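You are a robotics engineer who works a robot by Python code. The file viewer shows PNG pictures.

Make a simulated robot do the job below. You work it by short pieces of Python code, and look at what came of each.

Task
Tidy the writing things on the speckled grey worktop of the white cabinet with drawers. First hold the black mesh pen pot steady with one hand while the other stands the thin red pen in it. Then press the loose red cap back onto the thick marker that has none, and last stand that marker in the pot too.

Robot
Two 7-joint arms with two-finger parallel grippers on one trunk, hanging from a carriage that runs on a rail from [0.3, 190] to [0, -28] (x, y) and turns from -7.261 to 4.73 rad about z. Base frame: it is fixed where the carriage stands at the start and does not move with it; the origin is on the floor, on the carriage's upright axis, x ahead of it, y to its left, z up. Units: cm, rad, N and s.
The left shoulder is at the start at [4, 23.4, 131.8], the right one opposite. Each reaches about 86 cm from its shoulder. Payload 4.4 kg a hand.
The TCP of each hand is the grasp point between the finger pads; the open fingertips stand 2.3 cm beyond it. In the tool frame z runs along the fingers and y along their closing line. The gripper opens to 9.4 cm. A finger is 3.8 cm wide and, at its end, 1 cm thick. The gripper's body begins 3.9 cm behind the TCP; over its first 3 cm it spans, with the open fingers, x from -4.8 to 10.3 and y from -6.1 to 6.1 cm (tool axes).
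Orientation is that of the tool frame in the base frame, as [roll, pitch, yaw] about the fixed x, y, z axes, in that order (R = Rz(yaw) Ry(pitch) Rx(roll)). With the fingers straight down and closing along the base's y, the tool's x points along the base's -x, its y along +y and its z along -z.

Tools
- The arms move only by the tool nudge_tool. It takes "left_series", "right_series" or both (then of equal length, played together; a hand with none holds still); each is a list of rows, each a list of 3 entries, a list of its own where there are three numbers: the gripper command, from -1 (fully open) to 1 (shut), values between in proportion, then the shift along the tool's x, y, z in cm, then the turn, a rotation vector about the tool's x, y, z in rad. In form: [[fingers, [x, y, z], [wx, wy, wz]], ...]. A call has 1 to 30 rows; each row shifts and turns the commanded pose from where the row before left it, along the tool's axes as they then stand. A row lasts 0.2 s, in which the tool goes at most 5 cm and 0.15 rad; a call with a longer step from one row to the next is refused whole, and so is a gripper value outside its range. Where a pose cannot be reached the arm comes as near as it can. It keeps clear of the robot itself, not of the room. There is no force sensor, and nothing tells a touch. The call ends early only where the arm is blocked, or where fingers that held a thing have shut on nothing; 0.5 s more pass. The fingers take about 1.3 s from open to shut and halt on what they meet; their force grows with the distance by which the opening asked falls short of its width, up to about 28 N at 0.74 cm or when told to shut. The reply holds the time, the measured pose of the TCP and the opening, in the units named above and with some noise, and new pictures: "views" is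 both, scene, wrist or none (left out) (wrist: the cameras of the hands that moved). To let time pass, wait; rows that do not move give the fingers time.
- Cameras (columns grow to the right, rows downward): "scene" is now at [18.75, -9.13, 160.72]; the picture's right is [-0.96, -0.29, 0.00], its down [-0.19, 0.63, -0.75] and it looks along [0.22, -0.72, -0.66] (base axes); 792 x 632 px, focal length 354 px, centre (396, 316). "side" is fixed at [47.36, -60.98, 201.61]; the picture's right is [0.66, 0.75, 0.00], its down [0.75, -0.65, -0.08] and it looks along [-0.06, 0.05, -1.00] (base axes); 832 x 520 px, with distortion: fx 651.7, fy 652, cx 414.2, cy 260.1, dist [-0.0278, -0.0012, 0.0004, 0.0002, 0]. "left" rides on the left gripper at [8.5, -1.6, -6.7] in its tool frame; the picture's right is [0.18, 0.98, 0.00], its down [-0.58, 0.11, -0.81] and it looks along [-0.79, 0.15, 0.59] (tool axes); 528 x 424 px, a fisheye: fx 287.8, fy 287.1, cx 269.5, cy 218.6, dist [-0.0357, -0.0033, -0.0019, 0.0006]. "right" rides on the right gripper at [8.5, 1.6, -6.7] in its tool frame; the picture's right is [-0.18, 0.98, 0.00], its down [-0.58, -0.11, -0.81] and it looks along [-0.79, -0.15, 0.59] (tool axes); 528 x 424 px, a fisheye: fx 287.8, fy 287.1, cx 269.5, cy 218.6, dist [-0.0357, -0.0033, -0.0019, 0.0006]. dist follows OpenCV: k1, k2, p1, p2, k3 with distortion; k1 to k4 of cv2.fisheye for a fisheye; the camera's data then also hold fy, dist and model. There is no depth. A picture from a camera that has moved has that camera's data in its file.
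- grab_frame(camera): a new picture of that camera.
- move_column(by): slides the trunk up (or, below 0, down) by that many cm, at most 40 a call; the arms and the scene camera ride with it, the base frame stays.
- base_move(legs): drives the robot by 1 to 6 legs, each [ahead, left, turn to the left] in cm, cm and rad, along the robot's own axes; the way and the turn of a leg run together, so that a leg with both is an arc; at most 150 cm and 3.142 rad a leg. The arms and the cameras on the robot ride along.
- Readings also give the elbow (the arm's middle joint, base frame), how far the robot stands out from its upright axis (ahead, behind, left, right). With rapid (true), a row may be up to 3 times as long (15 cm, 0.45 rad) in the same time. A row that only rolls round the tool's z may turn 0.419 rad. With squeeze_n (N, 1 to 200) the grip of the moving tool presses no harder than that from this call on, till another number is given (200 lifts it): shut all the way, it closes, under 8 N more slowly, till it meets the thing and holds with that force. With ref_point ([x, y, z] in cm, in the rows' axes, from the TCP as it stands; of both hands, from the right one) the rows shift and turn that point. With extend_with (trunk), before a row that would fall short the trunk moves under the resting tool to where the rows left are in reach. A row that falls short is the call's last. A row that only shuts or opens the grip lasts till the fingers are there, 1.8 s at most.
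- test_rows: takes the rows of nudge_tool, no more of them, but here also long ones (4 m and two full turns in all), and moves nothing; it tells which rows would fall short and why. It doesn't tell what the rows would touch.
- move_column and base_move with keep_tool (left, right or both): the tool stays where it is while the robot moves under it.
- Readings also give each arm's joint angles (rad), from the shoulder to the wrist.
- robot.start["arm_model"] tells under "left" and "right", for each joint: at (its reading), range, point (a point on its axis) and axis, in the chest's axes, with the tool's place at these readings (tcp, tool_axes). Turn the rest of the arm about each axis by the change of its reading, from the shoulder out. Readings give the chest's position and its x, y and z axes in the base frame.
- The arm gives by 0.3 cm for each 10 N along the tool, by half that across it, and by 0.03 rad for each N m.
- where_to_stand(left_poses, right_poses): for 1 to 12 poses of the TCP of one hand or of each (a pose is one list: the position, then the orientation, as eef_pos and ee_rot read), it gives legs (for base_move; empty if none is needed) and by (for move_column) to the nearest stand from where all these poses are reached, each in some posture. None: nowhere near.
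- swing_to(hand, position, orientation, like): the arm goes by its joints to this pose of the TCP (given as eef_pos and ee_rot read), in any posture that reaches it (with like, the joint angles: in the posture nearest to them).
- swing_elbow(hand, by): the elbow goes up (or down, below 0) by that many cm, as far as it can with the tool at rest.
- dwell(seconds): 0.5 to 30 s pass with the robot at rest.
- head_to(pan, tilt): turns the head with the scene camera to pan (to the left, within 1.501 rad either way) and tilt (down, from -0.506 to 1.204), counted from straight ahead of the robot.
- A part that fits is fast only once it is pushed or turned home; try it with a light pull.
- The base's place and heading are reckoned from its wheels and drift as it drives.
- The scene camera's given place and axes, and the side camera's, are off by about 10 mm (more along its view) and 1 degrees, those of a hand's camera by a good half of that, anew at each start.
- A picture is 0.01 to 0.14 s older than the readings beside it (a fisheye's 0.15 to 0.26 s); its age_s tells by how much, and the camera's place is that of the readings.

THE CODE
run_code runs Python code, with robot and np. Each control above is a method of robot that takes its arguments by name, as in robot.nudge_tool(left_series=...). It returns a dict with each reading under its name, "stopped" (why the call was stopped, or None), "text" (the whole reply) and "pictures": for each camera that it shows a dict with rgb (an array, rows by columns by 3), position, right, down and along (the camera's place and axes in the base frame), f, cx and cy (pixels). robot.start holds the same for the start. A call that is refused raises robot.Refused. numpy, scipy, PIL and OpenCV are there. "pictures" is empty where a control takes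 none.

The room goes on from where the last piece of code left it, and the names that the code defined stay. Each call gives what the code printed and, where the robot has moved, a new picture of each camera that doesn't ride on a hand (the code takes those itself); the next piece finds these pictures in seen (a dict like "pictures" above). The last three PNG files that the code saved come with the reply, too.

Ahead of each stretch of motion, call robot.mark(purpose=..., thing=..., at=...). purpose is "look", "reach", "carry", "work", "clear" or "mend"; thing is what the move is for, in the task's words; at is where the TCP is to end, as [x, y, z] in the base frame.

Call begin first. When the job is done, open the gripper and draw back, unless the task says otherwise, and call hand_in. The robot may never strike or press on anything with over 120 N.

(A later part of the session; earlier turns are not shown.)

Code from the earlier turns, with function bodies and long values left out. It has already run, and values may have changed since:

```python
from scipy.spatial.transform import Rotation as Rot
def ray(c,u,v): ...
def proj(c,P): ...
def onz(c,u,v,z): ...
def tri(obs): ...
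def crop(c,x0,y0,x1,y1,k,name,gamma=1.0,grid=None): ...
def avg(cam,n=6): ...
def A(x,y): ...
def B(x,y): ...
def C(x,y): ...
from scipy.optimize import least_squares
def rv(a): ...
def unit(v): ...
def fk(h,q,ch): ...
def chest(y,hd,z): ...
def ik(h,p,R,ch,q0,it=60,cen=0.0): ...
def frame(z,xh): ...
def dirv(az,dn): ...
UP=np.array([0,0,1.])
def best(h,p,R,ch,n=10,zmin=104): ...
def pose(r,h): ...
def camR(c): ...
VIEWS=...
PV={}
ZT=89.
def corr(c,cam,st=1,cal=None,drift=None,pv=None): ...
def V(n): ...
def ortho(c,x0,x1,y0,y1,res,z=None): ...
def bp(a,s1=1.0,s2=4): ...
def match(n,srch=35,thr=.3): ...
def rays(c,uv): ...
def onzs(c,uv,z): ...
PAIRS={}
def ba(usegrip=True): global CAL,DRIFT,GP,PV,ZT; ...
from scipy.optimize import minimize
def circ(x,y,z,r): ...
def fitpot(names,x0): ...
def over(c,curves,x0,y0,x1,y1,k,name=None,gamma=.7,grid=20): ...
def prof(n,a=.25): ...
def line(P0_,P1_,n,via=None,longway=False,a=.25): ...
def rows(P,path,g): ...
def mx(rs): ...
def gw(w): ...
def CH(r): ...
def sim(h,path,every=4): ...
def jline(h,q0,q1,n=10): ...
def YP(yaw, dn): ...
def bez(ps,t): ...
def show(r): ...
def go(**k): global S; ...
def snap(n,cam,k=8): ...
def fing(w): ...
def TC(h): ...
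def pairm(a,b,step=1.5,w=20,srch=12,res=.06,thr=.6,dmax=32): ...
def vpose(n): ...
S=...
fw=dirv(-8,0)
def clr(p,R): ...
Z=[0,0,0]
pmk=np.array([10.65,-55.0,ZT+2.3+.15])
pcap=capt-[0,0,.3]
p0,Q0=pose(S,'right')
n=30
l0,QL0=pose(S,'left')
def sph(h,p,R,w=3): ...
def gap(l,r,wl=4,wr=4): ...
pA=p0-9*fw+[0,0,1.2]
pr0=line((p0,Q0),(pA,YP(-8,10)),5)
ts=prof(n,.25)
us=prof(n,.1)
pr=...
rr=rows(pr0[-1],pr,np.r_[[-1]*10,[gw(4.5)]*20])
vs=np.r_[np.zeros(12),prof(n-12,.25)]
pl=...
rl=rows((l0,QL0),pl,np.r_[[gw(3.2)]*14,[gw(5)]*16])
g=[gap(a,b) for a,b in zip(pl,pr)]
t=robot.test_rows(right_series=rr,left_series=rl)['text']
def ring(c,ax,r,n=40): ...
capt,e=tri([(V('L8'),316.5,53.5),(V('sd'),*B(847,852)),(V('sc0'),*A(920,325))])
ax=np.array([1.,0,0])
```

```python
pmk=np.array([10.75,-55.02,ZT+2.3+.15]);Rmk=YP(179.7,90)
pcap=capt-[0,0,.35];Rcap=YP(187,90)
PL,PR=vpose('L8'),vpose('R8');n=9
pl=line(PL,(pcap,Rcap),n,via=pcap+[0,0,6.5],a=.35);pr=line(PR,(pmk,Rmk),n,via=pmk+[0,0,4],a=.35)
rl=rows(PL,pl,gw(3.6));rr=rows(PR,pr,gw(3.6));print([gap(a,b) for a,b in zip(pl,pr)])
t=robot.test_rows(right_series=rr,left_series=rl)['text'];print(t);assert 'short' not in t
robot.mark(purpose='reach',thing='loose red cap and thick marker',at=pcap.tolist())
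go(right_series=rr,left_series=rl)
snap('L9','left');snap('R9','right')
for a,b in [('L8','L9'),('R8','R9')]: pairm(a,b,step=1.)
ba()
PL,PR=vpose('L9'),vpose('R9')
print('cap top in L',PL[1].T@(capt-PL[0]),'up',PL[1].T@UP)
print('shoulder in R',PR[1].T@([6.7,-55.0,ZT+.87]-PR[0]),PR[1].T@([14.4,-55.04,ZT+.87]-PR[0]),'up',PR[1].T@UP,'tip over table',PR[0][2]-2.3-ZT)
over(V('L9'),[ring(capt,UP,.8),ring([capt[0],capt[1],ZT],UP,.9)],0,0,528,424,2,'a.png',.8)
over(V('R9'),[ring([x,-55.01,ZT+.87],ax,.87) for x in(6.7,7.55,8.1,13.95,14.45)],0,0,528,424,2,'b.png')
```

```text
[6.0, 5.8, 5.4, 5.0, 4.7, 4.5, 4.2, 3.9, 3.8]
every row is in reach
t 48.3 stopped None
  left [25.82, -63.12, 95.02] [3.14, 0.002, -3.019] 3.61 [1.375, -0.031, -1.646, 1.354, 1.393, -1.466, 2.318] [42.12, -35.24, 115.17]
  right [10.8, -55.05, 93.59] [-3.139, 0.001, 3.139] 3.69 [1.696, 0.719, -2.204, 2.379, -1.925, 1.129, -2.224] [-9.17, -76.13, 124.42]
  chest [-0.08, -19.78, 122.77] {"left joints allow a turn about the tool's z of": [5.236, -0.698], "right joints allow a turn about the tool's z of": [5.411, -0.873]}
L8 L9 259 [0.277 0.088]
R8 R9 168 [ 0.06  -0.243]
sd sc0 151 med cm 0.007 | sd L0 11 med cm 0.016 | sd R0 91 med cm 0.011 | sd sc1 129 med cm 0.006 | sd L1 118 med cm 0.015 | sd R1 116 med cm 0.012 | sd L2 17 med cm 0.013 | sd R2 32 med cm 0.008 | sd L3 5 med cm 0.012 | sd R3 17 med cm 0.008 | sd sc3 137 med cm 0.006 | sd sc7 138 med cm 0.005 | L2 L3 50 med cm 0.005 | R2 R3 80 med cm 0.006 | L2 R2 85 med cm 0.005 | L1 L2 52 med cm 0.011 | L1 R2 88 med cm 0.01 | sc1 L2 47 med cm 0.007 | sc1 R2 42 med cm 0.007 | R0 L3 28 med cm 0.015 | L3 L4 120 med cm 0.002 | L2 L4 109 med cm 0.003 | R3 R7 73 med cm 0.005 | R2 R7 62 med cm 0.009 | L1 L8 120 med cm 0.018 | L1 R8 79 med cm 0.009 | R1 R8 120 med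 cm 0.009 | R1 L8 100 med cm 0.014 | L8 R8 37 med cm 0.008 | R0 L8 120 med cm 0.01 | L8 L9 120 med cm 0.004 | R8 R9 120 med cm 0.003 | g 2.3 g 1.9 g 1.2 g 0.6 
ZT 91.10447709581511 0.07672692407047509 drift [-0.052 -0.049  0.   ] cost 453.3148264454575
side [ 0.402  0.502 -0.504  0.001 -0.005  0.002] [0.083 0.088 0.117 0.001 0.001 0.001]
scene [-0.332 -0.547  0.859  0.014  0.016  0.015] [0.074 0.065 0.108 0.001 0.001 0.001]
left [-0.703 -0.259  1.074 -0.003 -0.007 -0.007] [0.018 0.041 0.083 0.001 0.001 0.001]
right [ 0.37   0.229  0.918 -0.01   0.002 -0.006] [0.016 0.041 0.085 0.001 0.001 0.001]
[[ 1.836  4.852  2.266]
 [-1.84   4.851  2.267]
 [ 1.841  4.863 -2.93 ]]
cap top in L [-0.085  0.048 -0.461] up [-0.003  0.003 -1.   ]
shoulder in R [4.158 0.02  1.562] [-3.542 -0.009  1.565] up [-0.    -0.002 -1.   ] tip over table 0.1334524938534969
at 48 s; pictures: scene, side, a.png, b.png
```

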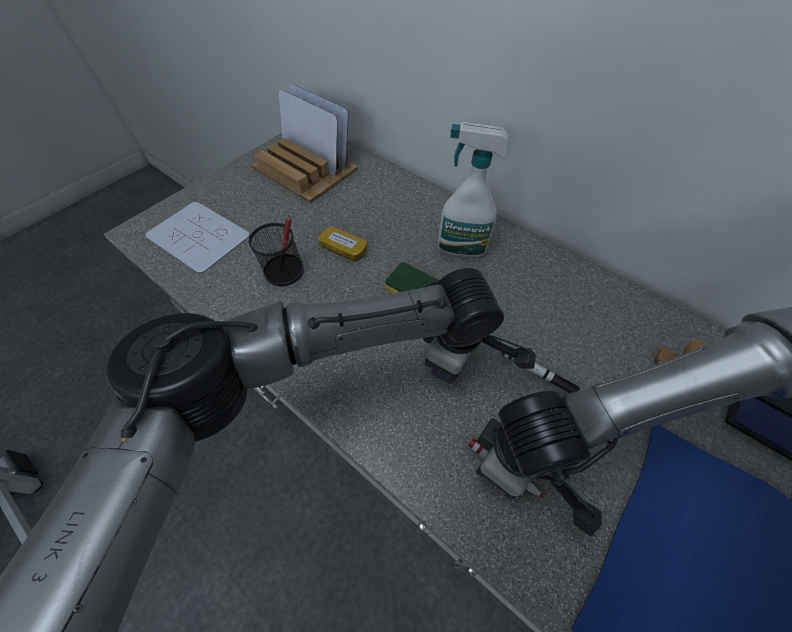

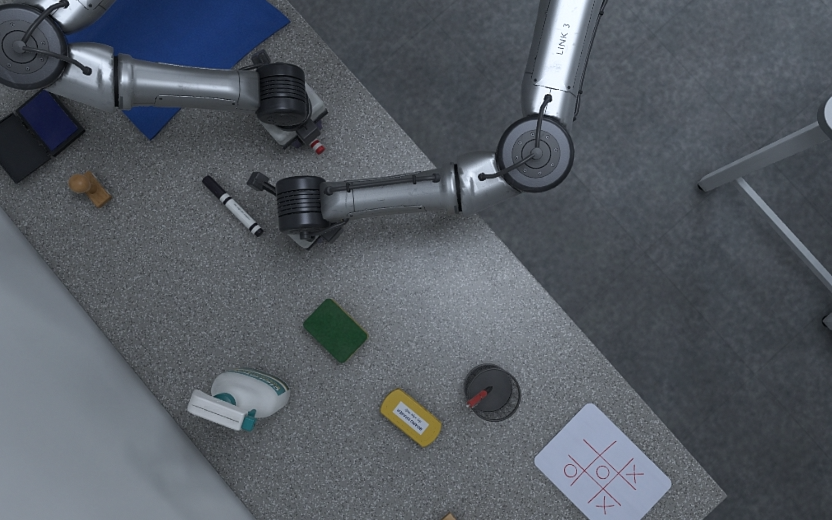

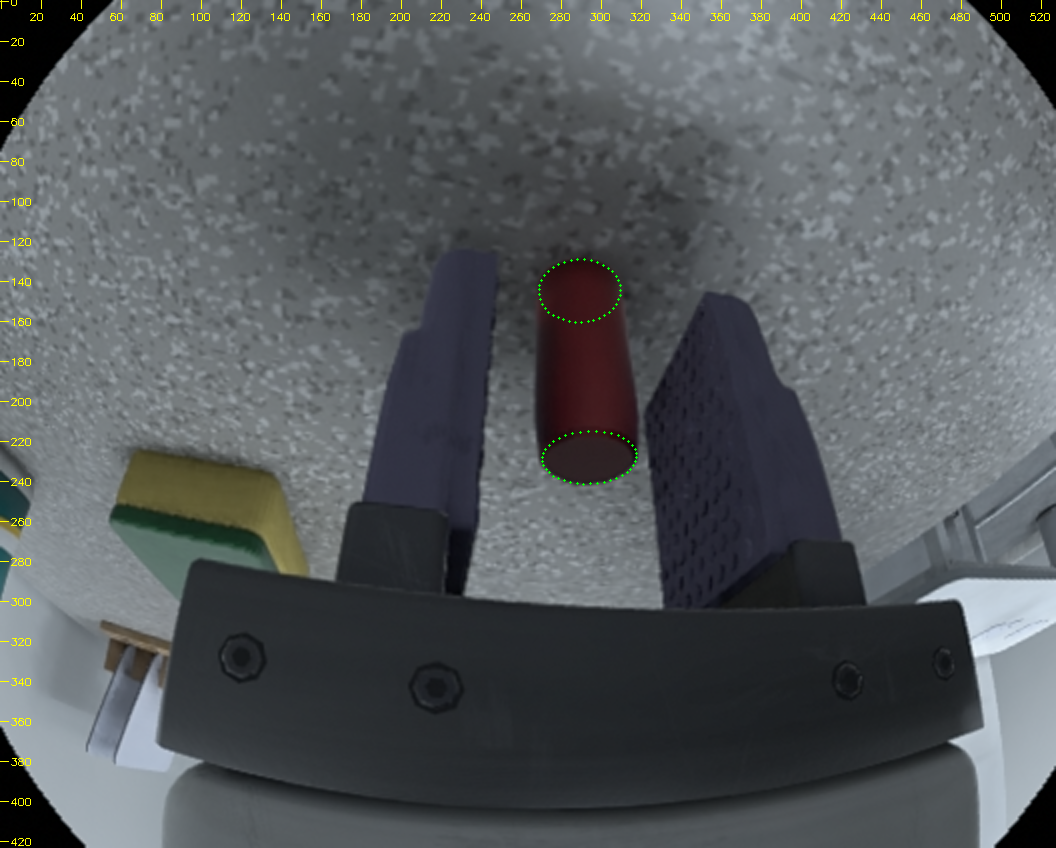

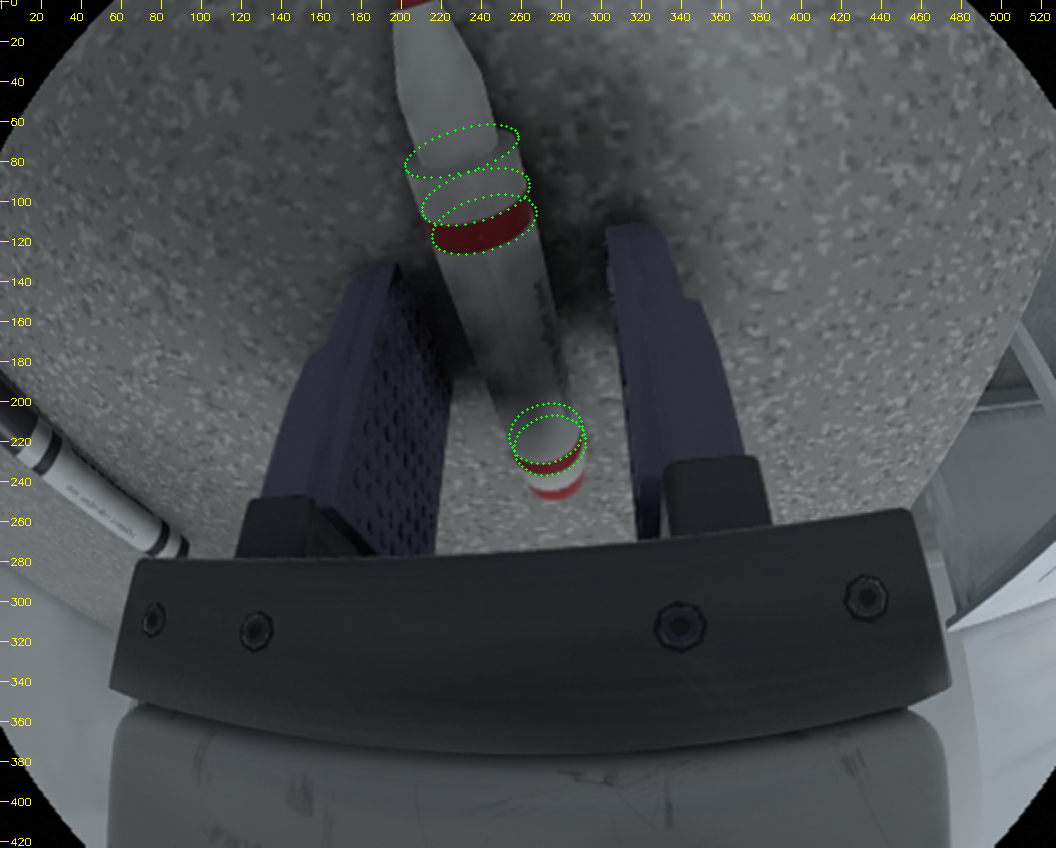

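```python
go(right_series=[[1,Z,Z]],left_series=[[1,Z,Z]],squeeze_n=200)
capTop=np.array([-.085,0,-.46]);capAx=np.array([0,0,1.]);capM=capTop+4.395*capAx
mkS=np.array([4.16,0,1.56]);mkAx=np.array([1.,0,0])
def tview(h,k=10):
    c=TC(h);c['rgb']=avg(h,k)['rgb'];return c
def capcurves(): return [ring(capTop,capAx,.8),ring(capM,capAx,.9)]
def mkcurves(): return [ring(mkS+d*mkAx,mkAx,r) for d,r in((0,.87),(-.85,.87),(-1.4,.87),(1.0,.6),(2.15,.3))]
Lg=tview('left');Rg=tview('right')
over(Lg,capcurves(),220,100,370,270,6,'a.png',.6,10);over(Rg,mkcurves(),160,0,330,260,5,'b.png',.6,10)
```

```text
t 49.2 stopped None
  left [25.83, -63.12, 95.04] [3.14, 0.002, -3.019] 1.8 [1.375, -0.031, -1.646, 1.354, 1.393, -1.466, 2.318] [42.12, -35.24, 115.17]
  right [10.81, -55.06, 93.59] [3.136, 0.004, 3.139] 1.56 [1.696, 0.724, -2.203, 2.377, -1.92, 1.124, -2.231] [-9.23, -76.46, 124.63]
  chest [-0.08, -19.78, 122.76] {"left joints allow a turn about the tool's z of": [5.236, -0.698], "right joints allow a turn about the tool's z of": [5.411, -0.873]}
at 49 s; pictures: scene, side, a.png, b.png
```

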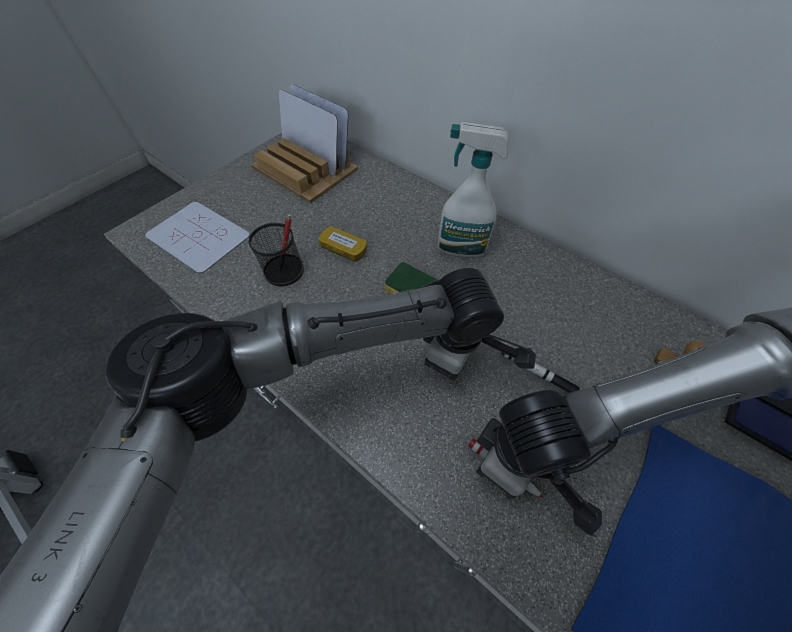

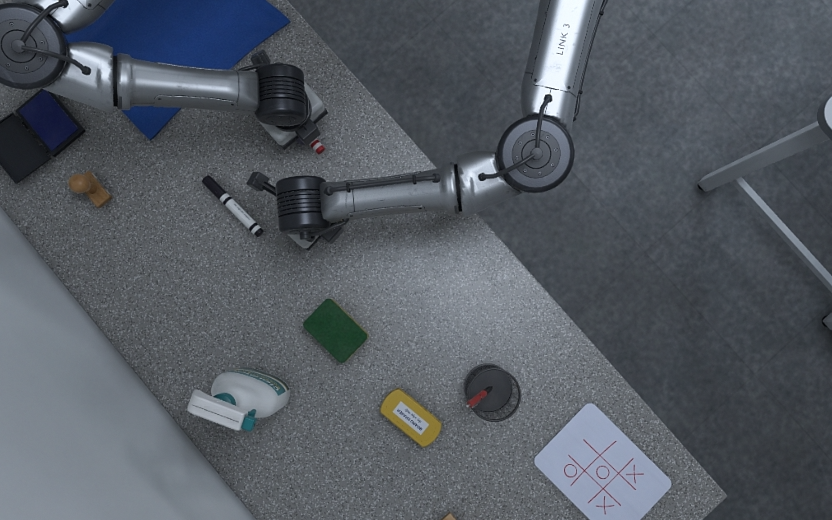

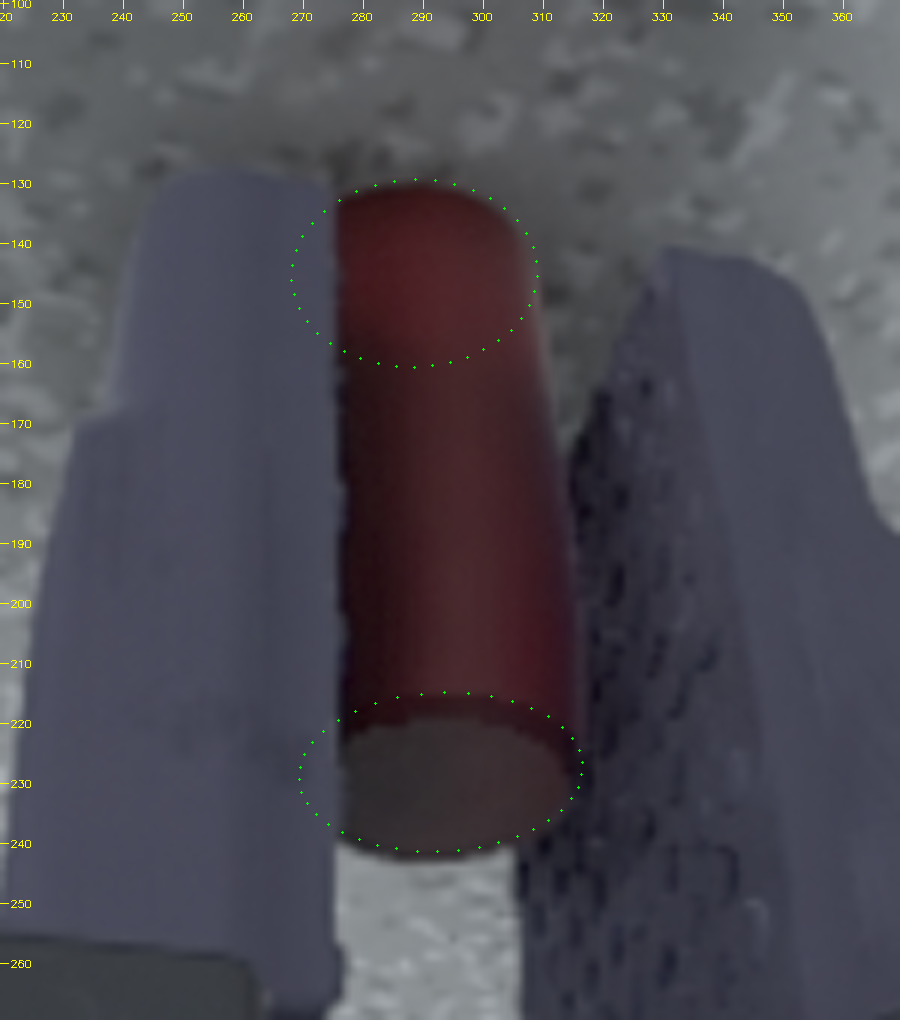

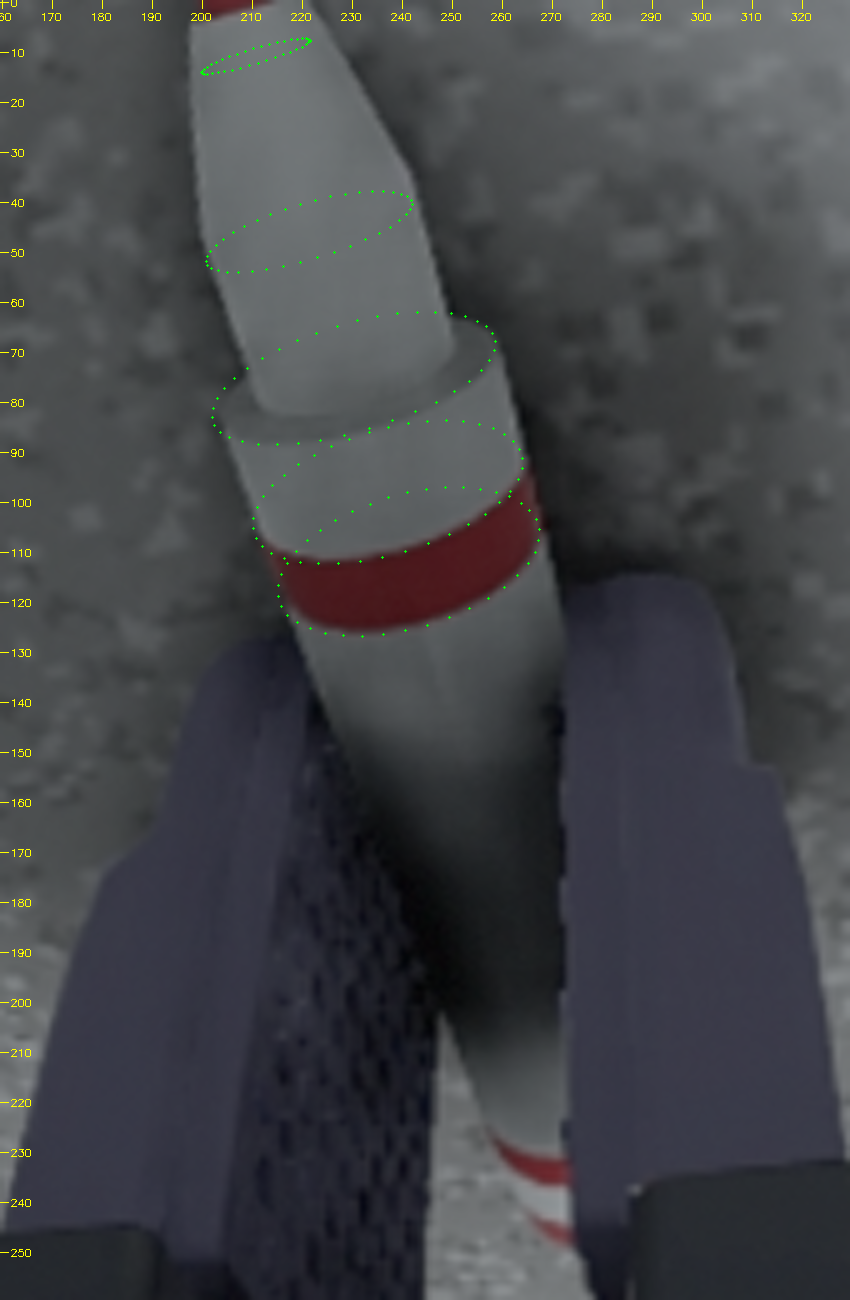

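```python
capTop=np.array([-.11,0,-.47]);capM=capTop+4.39*capAx
def mkcurves(): return [ring(mkS+d*mkAx,mkAx,r) for d,r in((0,.85),(-.82,.87),(-1.37,.87),(1.15,.61),(2.35,.35))]
def leftfor(PR,d,xh):
    u=PR[1]@mkAx;R=frame(-u,xh);return PR[0]+PR[1]@mkS+d*u-R@capM,R
PL,PR=pose(S,'left'),pose(S,'right')
PRc=(np.array([26,-60,103.]),YP(58,20));PLc=leftfor(PRc,4.7,dirv(148,0));print(PLc[0])
n=21
ts=prof(n,.25);us=np.r_[0,prof(n-1,.15)]
pr=[(bez([PR[0],PR[0]+[0,0,7],PR[0]+[7,-4,9],PRc[0]],t),YP(*bez([[179.85,90],[58,20]],u))) for t,u in zip(ts,us)]
w=Rot.from_matrix(PL[1].T@PLc[1]).as_rotvec()
pl=[(bez([PL[0],PL[0]+[2,0,9],PLc[0]+[10,0,3],PLc[0]],t),PL[1]@rv(w*u)) for t,u in zip(ts,us)]
rl=rows(PL,pl,1);rr=rows(PR,pr,1);print(mx(rl),mx(rr));print([gap(a,b,2,2) for a,b in zip(pl,pr)], gap(leftfor(PRc,0,dirv(148,0)),PRc,2,2))
def tipgap(l,r):
    t=r[0]+r[1]@(mkS+3.1*mkAx);a,ra=sph('left',*l,2);return float(round(min((np.linalg.norm(a-t,axis=1)-ra).min(),np.linalg.norm(l[0]+l[1]@capM-t)),1))
print([tipgap(a,b) for a,b in zip(pl,pr)])
sim('right',pr,5);sim('left',pl,5)
print(robot.test_rows(right_series=rr+[[1,Z,Z]]*2,left_series=rl+[[1,[0,0,2.8],Z]]*2)['text'])
```

```text
[ 29.    -54.992 114.476]
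(np.float64(1.98), np.float64(0.043)) (np.float64(1.38), np.float64(0.137))
[3.9, 3.8, 3.4, 2.5, 0.5, -1.8, -4.2, -5.9, -5.3, -2.7, 0.3, 3.5, 3.3, 3.7, 4.7, 4.0, 3.0, 2.7, 2.9, 3.0, 3.0] 1.7
[17.4, 17.6, 17.8, 18.1, 18.2, 18.2, 18.0, 17.6, 17.1, 16.5, 15.8, 15.0, 14.1, 13.4, 12.4, 10.1, 7.7, 5.5, 3.4, 2.1, 1.6]
0 [ 1.69  0.73 -2.18  2.38 -1.91  1.15 -2.23] 0.0 0.13 [ -9. -76. 124.] [ 11. -55. 110.]
5 [ 1.7   0.7  -2.03  2.24 -1.47  1.32 -1.99] 0.0 0.27 [ -8. -76. 125.] [ 16. -58. 113.]
10 [ 1.64  0.72 -1.91  1.97 -1.01  1.36 -1.78] 0.0 0.54 [ -9. -76. 124.] [ 20. -66. 114.]
15 [ 1.51  0.77 -1.79  1.78 -0.68  1.17 -1.6 ] 0.0 0.74 [-11. -76. 120.] [ 21. -72. 112.]
20 [ 1.33  0.84 -1.65  1.8  -0.5   0.79 -1.53] 0.0 0.72 [-14. -76. 116.] [ 18. -73. 109.]
0 [ 1.38 -0.02 -1.64  1.36  1.4  -1.47  2.32] 0.0 0.38 [ 42. -35. 116.] [ 26. -63. 112.]
5 [ 1.49  0.08 -1.59  1.5   1.46 -1.46  2.19] 0.0 0.49 [ 46. -33. 120.] [ 29. -61. 118.]
10 [ 1.6   0.26 -1.52  1.66  1.56 -1.45  1.99] 0.0 0.55 [ 50. -28. 124.] [ 33. -56. 126.]
15 [ 1.66  0.36 -1.47  1.8   1.63 -1.41  1.83] 0.0 0.6 [ 52. -24. 126.] [ 35. -52. 130.]
20 [ 1.66  0.36 -1.47  1.89  1.62 -1.33  1.78] 0.0 0.63 [ 52. -25. 126.] [ 32. -50. 130.]
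left hand would fall short: row 7, 8 (row 7: the arm would meet the other arm; short by 1.1 cm and 0.017 rad; another posture of the arm reaches the last pose; with extend_with the robot looks for a place from which the rows are in reach)
right hand would fall short: row 7, 8 (row 7: the arm would meet the other arm; short by 1.0 cm and 0.122 rad; the last pose is in reach with the trunk moved by 15.0 cm; with extend_with the robot looks for a place from which the rows are in reach)
at 49 s; pictures: scene, side
```

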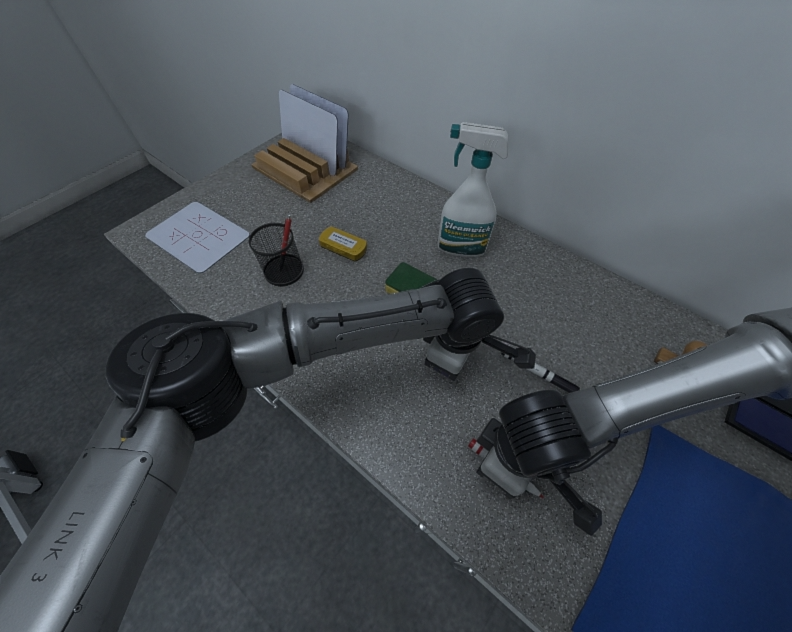

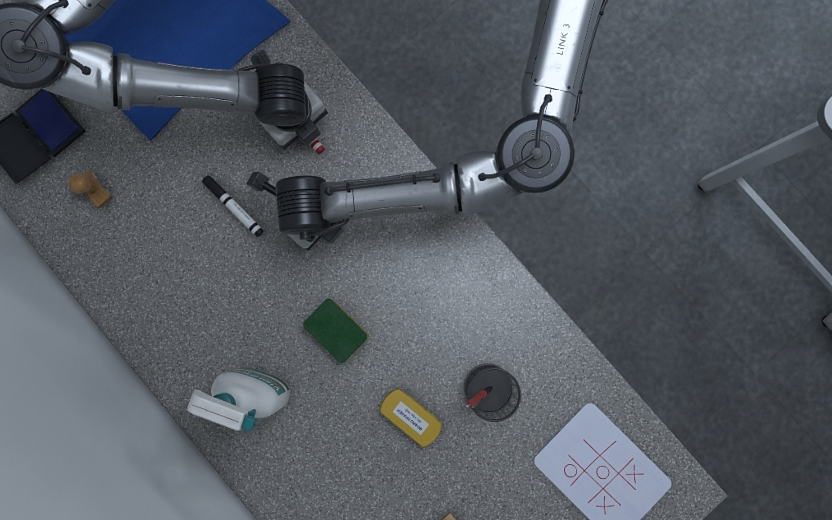

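```python
PRc=(np.array([25,-57,103.]),YP(58,20));PLc=leftfor(PRc,4.7,dirv(148,0))
w=Rot.from_matrix(PL[1].T@PLc[1]).as_rotvec()
n=22;ts=prof(n,.25);us=np.r_[0,0,prof(n-2,.15)]
QR=[YP(*bez([[179.85,90],[58,20]],u)) for u in us];QL=[PL[1]@rv(w*u) for u in np.r_[0,prof(14,.3),np.ones(n-15)]]
def mk(x):
    pr=[(bez([PR[0],PR[0]+[0,0,6],PR[0]+x[0:3],PRc[0]],t),Q) for t,Q in zip(ts,QR)]
    pl=[(bez([PL[0],PL[0]+x[3:6],PLc[0]+x[6:9],PLc[0]],t),Q) for t,Q in zip(ts,QL)];return pl,pr
def gapf(l,r):
    a,ra=sph('left',*l,2);b,rb=sph('right',*r,2);return (np.linalg.norm(a[:,None]-b[None],axis=2)-ra[:,None]-rb[None]).min()
sh=fk('right',S['right_joint angles'],CH(S))[2][1]
def cost(x):
    pl,pr=mk(x);c=sum((np.diff([p for p,_ in q],axis=0)**2).sum() for q in(pl,pr))
    c+=30*sum(max(0,(3.6 if i<n-6 else 2.9)-gapf(a,b))**2 for i,(a,b) in enumerate(zip(pl,pr)))
    c+=30*sum(max(0,31-np.linalg.norm(p-16.2*R[:,2]-sh))**2 for p,R in pr)+10*max(0,8-x[2])**2
    return c
o=minimize(cost,[3,0,9,10,4,12,8,2,4],method='BFGS',options=dict(maxiter=40));print(o.x)
pl,pr=mk(o.x);rl=rows(PL,pl,1);rr=rows(PR,pr,1);print(mx(rl),mx(rr));print([gap(a,b,2,2) for a,b in zip(pl,pr)]);print([tipgap(a,b) for a,b in zip(pl,pr)])
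sim('right',pr,7);sim('left',pl,7)
print(robot.test_rows(right_series=rr+[[1,Z,Z]]*2,left_series=rl+[[1,[0,0,3],Z]]*2)['text'])
```

```text
[  0.56   -3.782   9.589  15.971   4.4     1.395   3.641  -2.577 -11.685]
(np.float64(1.88), np.float64(0.069)) (np.float64(1.65), np.float64(0.137))
[4.0, 4.3, 4.7, 4.7, 4.0, 3.6, 3.6, 3.5, 3.7, 3.6, 4.1, 5.1, 6.2, 5.2, 4.6, 4.6, 4.0, 3.2, 2.9, 2.9, 3.0, 3.0]
[17.6, 17.9, 18.4, 19.0, 19.5, 19.7, 19.6, 19.1, 18.3, 17.1, 15.8, 14.2, 12.5, 10.7, 9.0, 7.7, 7.4, 5.1, 3.2, 2.5, 1.5, 1.6]
0 [ 1.69  0.73 -2.18  2.38 -1.92  1.15 -2.23] 0.0 0.13 [ -9. -76. 124.] [ 11. -55. 110.]
7 [ 1.69  0.73 -2.    2.22 -1.38  1.35 -1.94] 0.0 0.29 [-10. -76. 125.] [ 16. -59. 114.]
14 [ 1.58  0.82 -1.85  1.94 -0.82  1.26 -1.63] 0.0 0.57 [-13. -77. 122.] [ 18. -69. 113.]
21 [ 1.33  0.85 -1.67  1.9  -0.54  0.71 -1.48] 0.0 0.61 [-14. -76. 116.] [ 17. -70. 109.]
0 [ 1.38 -0.01 -1.65  1.36  1.4  -1.46  2.31] 0.0 0.39 [ 43. -35. 115.] [ 26. -63. 111.]
7 [ 1.42  0.27 -1.62  1.61  1.39 -1.32  1.93] 0.0 0.67 [ 50. -27. 117.] [ 35. -56. 114.]
14 [ 1.5   0.42 -1.53  1.89  1.47 -1.25  1.71] 0.0 0.62 [ 53. -23. 120.] [ 35. -50. 121.]
21 [ 1.66  0.4  -1.46  2.    1.61 -1.33  1.85] 0.0 0.51 [ 53. -23. 126.] [ 31. -47. 130.]
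every row is in reach
at 49 s; pictures: scene, side
```

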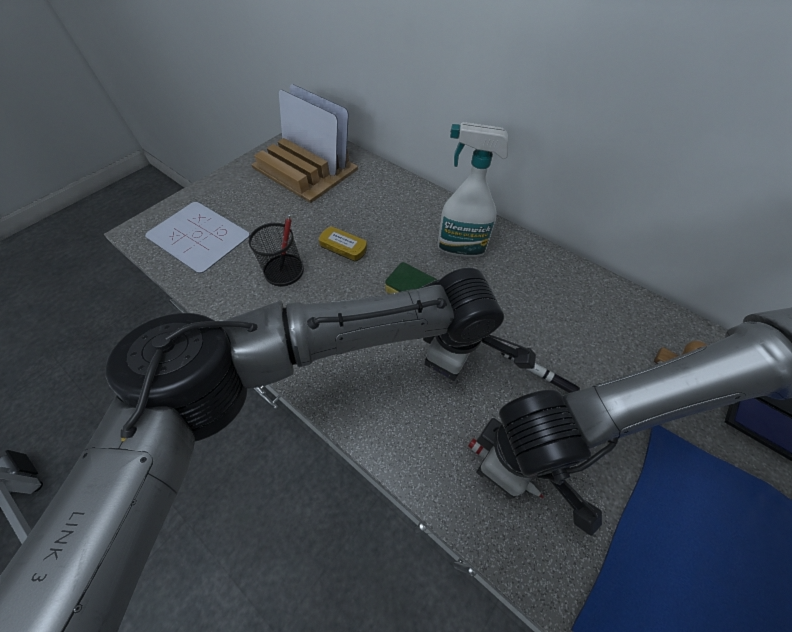

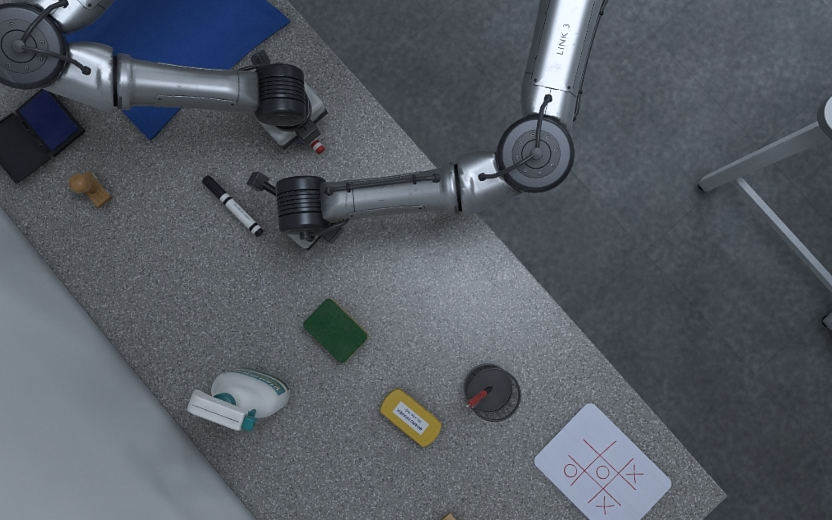

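```python
pl,pr=mk(np.array([.3,-3.5,9.6,19,5,10,7,2,0]));rl=rows(PL,pl,1);rr=rows(PR,pr,1);print(mx(rl),mx(rr));g=[gap(a,b,2,2) for a,b in zip(pl,pr)];print(g);tg_=[tipgap(a,b) for a,b in zip(pl,pr)];print(tg_)
t=robot.test_rows(right_series=rr,left_series=rl)['text'];print(t)
def rel():  # left tool pose in the right tool's frame
    (a,Ra),(b,Rb)=pose(S,'left'),pose(S,'right');return Rb.T@(a-b),Rb.T@Ra
def both(T,gam=.6):
    global Lc,Rc
    Lc=tview('left');Rc=tview('right');draw(T,gam)
def draw(T,gam=.6):
    t,R=T
    over(Lc,capcurves()+[(c-t)@R for c in mkcurves()]+[(fing(S['right_width'])-t)@R],190,20,400,260,5,'a.png',gam+.15,10)
    over(Rc,mkcurves()+[t+c@R.T for c in capcurves()],130,0,330,180,6,'b.png',gam,10)
if 'short' not in t and min(g)>2 and min(tg_)>1.4:
    robot.mark(purpose='carry',thing='loose red cap to the thick marker',at=PLc[0].tolist())
    go(right_series=rr,left_series=rl)
    T=rel();print('mouth rel shoulder',T[0]+T[1]@capM-mkS,'axis',T[1]@capAx);both(T)
```

```text
(np.float64(2.58), np.float64(0.069)) (np.float64(1.67), np.float64(0.137))
[4.1, 4.6, 5.2, 4.8, 4.1, 3.4, 2.9, 3.1, 3.9, 5.4, 7.4, 9.6, 10.0, 9.2, 8.8, 8.2, 6.2, 4.6, 3.7, 3.4, 3.2, 3.0]
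[17.8, 18.5, 19.6, 20.8, 22.0, 22.9, 23.3, 23.3, 22.9, 22.2, 21.2, 20.0, 18.5, 16.9, 15.3, 13.5, 10.4, 7.5, 5.2, 3.3, 2.0, 1.6]
every row is in reach
t 54.1 stopped None
  left [27.94, -51.83, 114.21] [-2.791, 0.004, 2.577] 1.8 [1.597, 0.396, -1.401, 2.007, 1.569, -1.386, 1.848] [52.84, -23.32, 124.18]
  right [25.05, -57.11, 103.01] [-3.139, -1.224, 1.006] 1.56 [1.443, 0.841, -1.82, 1.901, -0.391, 0.67, -1.609] [-13.47, -76.24, 118.5]
  chest [-0.07, -19.78, 122.78] {"left joints allow a turn about the tool's z of": [4.712, -1.047], "right joints allow a turn about the tool's z of": [5.411, -1.92]}
mouth rel shoulder [ 4.495 -0.255  0.268] axis [-1.     0.004 -0.004]
at 54 s; pictures: scene, side, a.png, b.png
```

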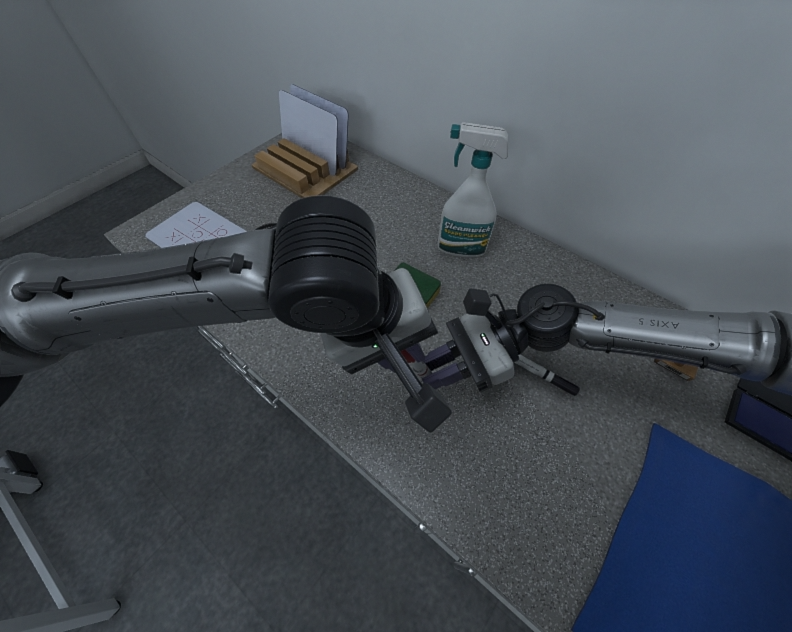

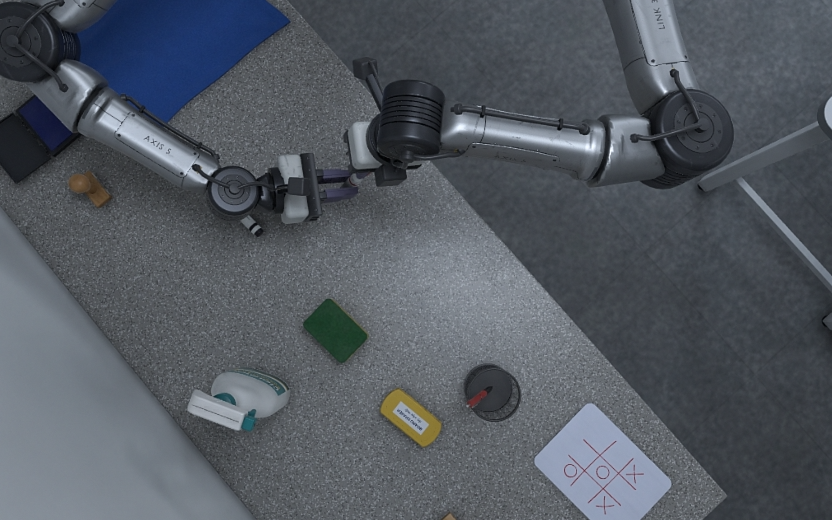

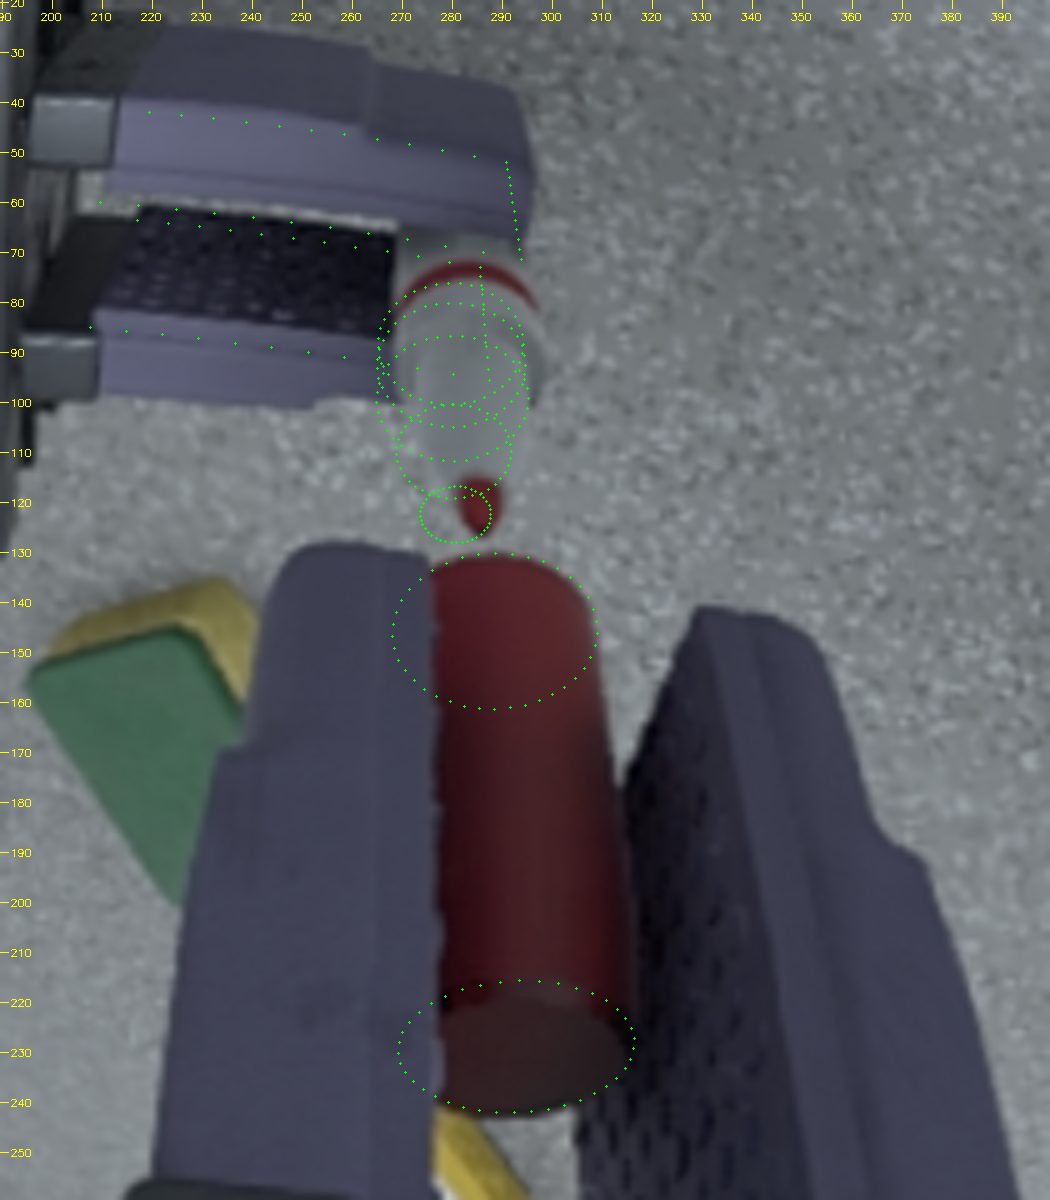

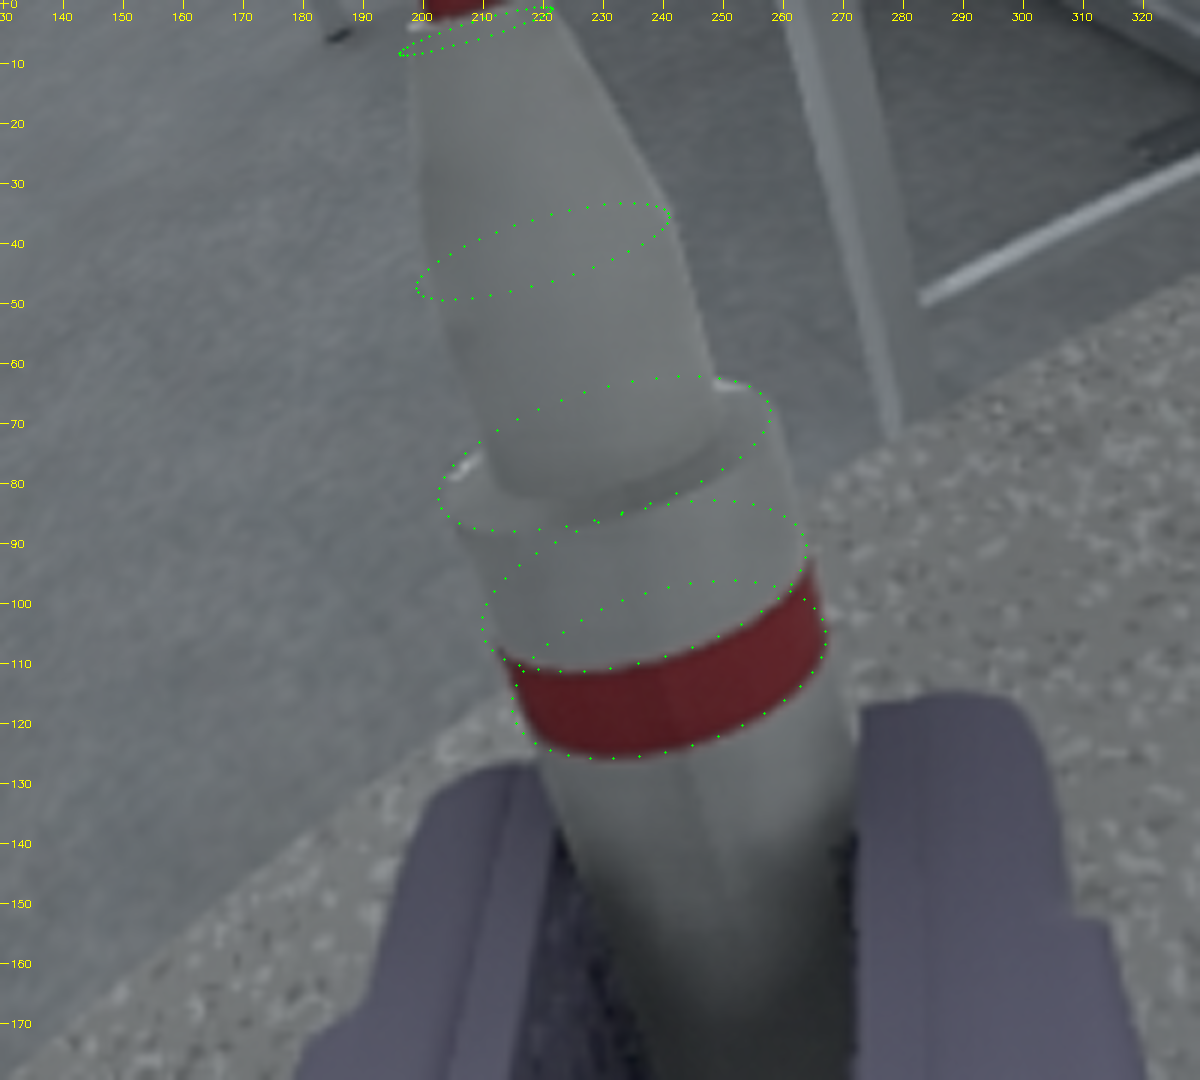

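```python
def locate(nme,h,refs=('L1','L8','R8','R0')):
    snap(nme,h);PV.pop(nme,None)
    for it in range(2):
        P=[];U=[]
        for a in refs:
            pairm(a,nme,dmax=60,step=2.,thr=.55);ua,ub=PAIRS.pop((a,nme))
            if len(ua): P.append(onzs(V(a),ua,ZT));U.append(ub)
        P=np.vstack(P);U=np.vstack(U)
        f=lambda x: np.r_[(proj(corr(*VIEWS[nme],pv=x),P)-U).ravel()/.5,x/([.15]*3+[.003]*3)]
        o=least_squares(f,np.zeros(6),loss='cauchy',f_scale=2,x_scale='jac');PV[nme]=o.x
    print(nme,len(P),o.x,np.median(np.abs(o.fun))*.5)
    out=vpose(nme);del VIEWS[nme];PV.pop(nme);return out
import io,contextlib
def quiet(f,*a,**k):
    b=io.StringIO()
    with contextlib.redirect_stdout(b): o=f(*a,**k)
    print(b.getvalue().strip().split('\n')[-1]);return o
a,Ra=quiet(locate,'Lx','left');b,Rb=quiet(locate,'Rx','right')
T=(Rb.T@(a-b),Rb.T@Ra);print('mouth rel shoulder',T[0]+T[1]@capM-mkS,'axis',T[1]@capAx)
t,R=T
over(Lc,capcurves()+[(c-t)@R for c in mkcurves()]+[(np.array([mkS+3.0*mkAx])-t)@R],250,55,320,145,12,'a.png',.9,10)
```

```text
Lx 345 [-0.007 -0.14   0.095  0.002 -0.003  0.003] 0.060742230461549696
Rx 373 [ 0.02   0.023  0.009 -0.002  0.006  0.005] 0.06274838476414857
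mouth rel shoulder [4.548 0.024 0.058] axis [-1.     0.005  0.004]
at 54 s; pictures: a.png
```

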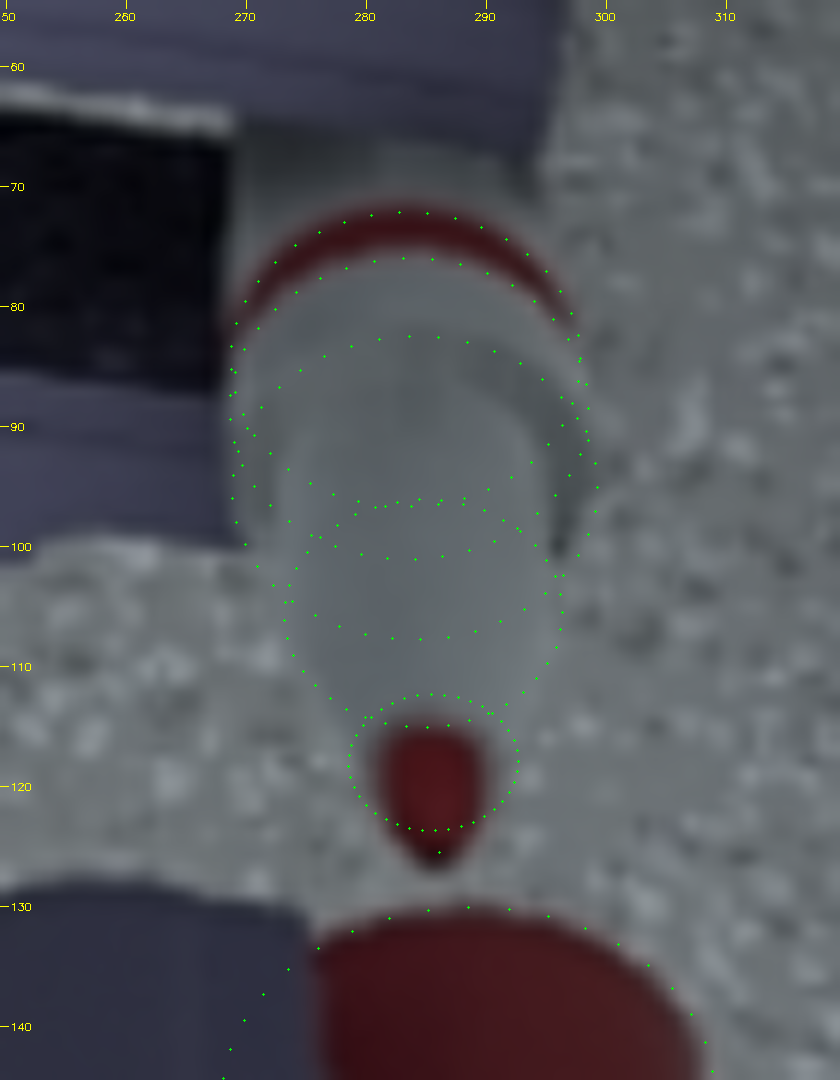

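```python
def vis():
    global T
    a,Ra=quiet(locate,'Lx','left');b,Rb=quiet(locate,'Rx','right')
    T=(Rb.T@(a-b),Rb.T@Ra);print('VIS mouth rel shoulder',T[0]+T[1]@capM-mkS,'axis',T[1]@capAx,'L',a,'R',b)
    t,R=rel();print('ENC',t+R@capM-mkS);both(T)
d=T[1].T@(np.array([1.6,0,0])-(T[0]+T[1]@capM-mkS));print(d)
robot.mark(purpose='work',thing='loose red cap onto the thick marker',at=leftfor(pose(S,'right'),0,dirv(148,0))[0].tolist())
go(left_series=[[1,(d*k).tolist(),Z] for k in(.2,.3,.25,.15,.1)])
vis()
```

```text
[ 0.039 -0.068  2.947]
t 55.3 stopped None
  left [27.24, -52.97, 111.65] [-2.791, 0.004, 2.577] 1.8 [1.557, 0.37, -1.435, 1.99, 1.511, -1.36, 1.854] [52.36, -24.51, 122.54]
  right [25.02, -57.11, 103.01] [-3.139, -1.224, 1.007] 1.56 [1.442, 0.843, -1.819, 1.901, -0.391, 0.672, -1.611] [-13.47, -76.24, 118.5]
  chest [-0.08, -19.78, 122.78] {"left joints allow a turn about the tool's z of": [4.712, -1.047]}
Lx 315 [-0.083  0.15   0.263  0.001  0.002  0.001] 0.07020527963759093
Rx 373 [ 0.009 -0.083 -0.021  0.003  0.     0.001] 0.06237960410672372
VIS mouth rel shoulder [ 1.968 -0.143 -0.079] axis [-1.     0.004 -0.004] L [ 27.364 -52.728 111.858] R [ 25.03  -56.941 102.908]
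ENC [ 1.639 -0.209 -0.105]
at 55 s; pictures: scene, side, a.png, b.png
```

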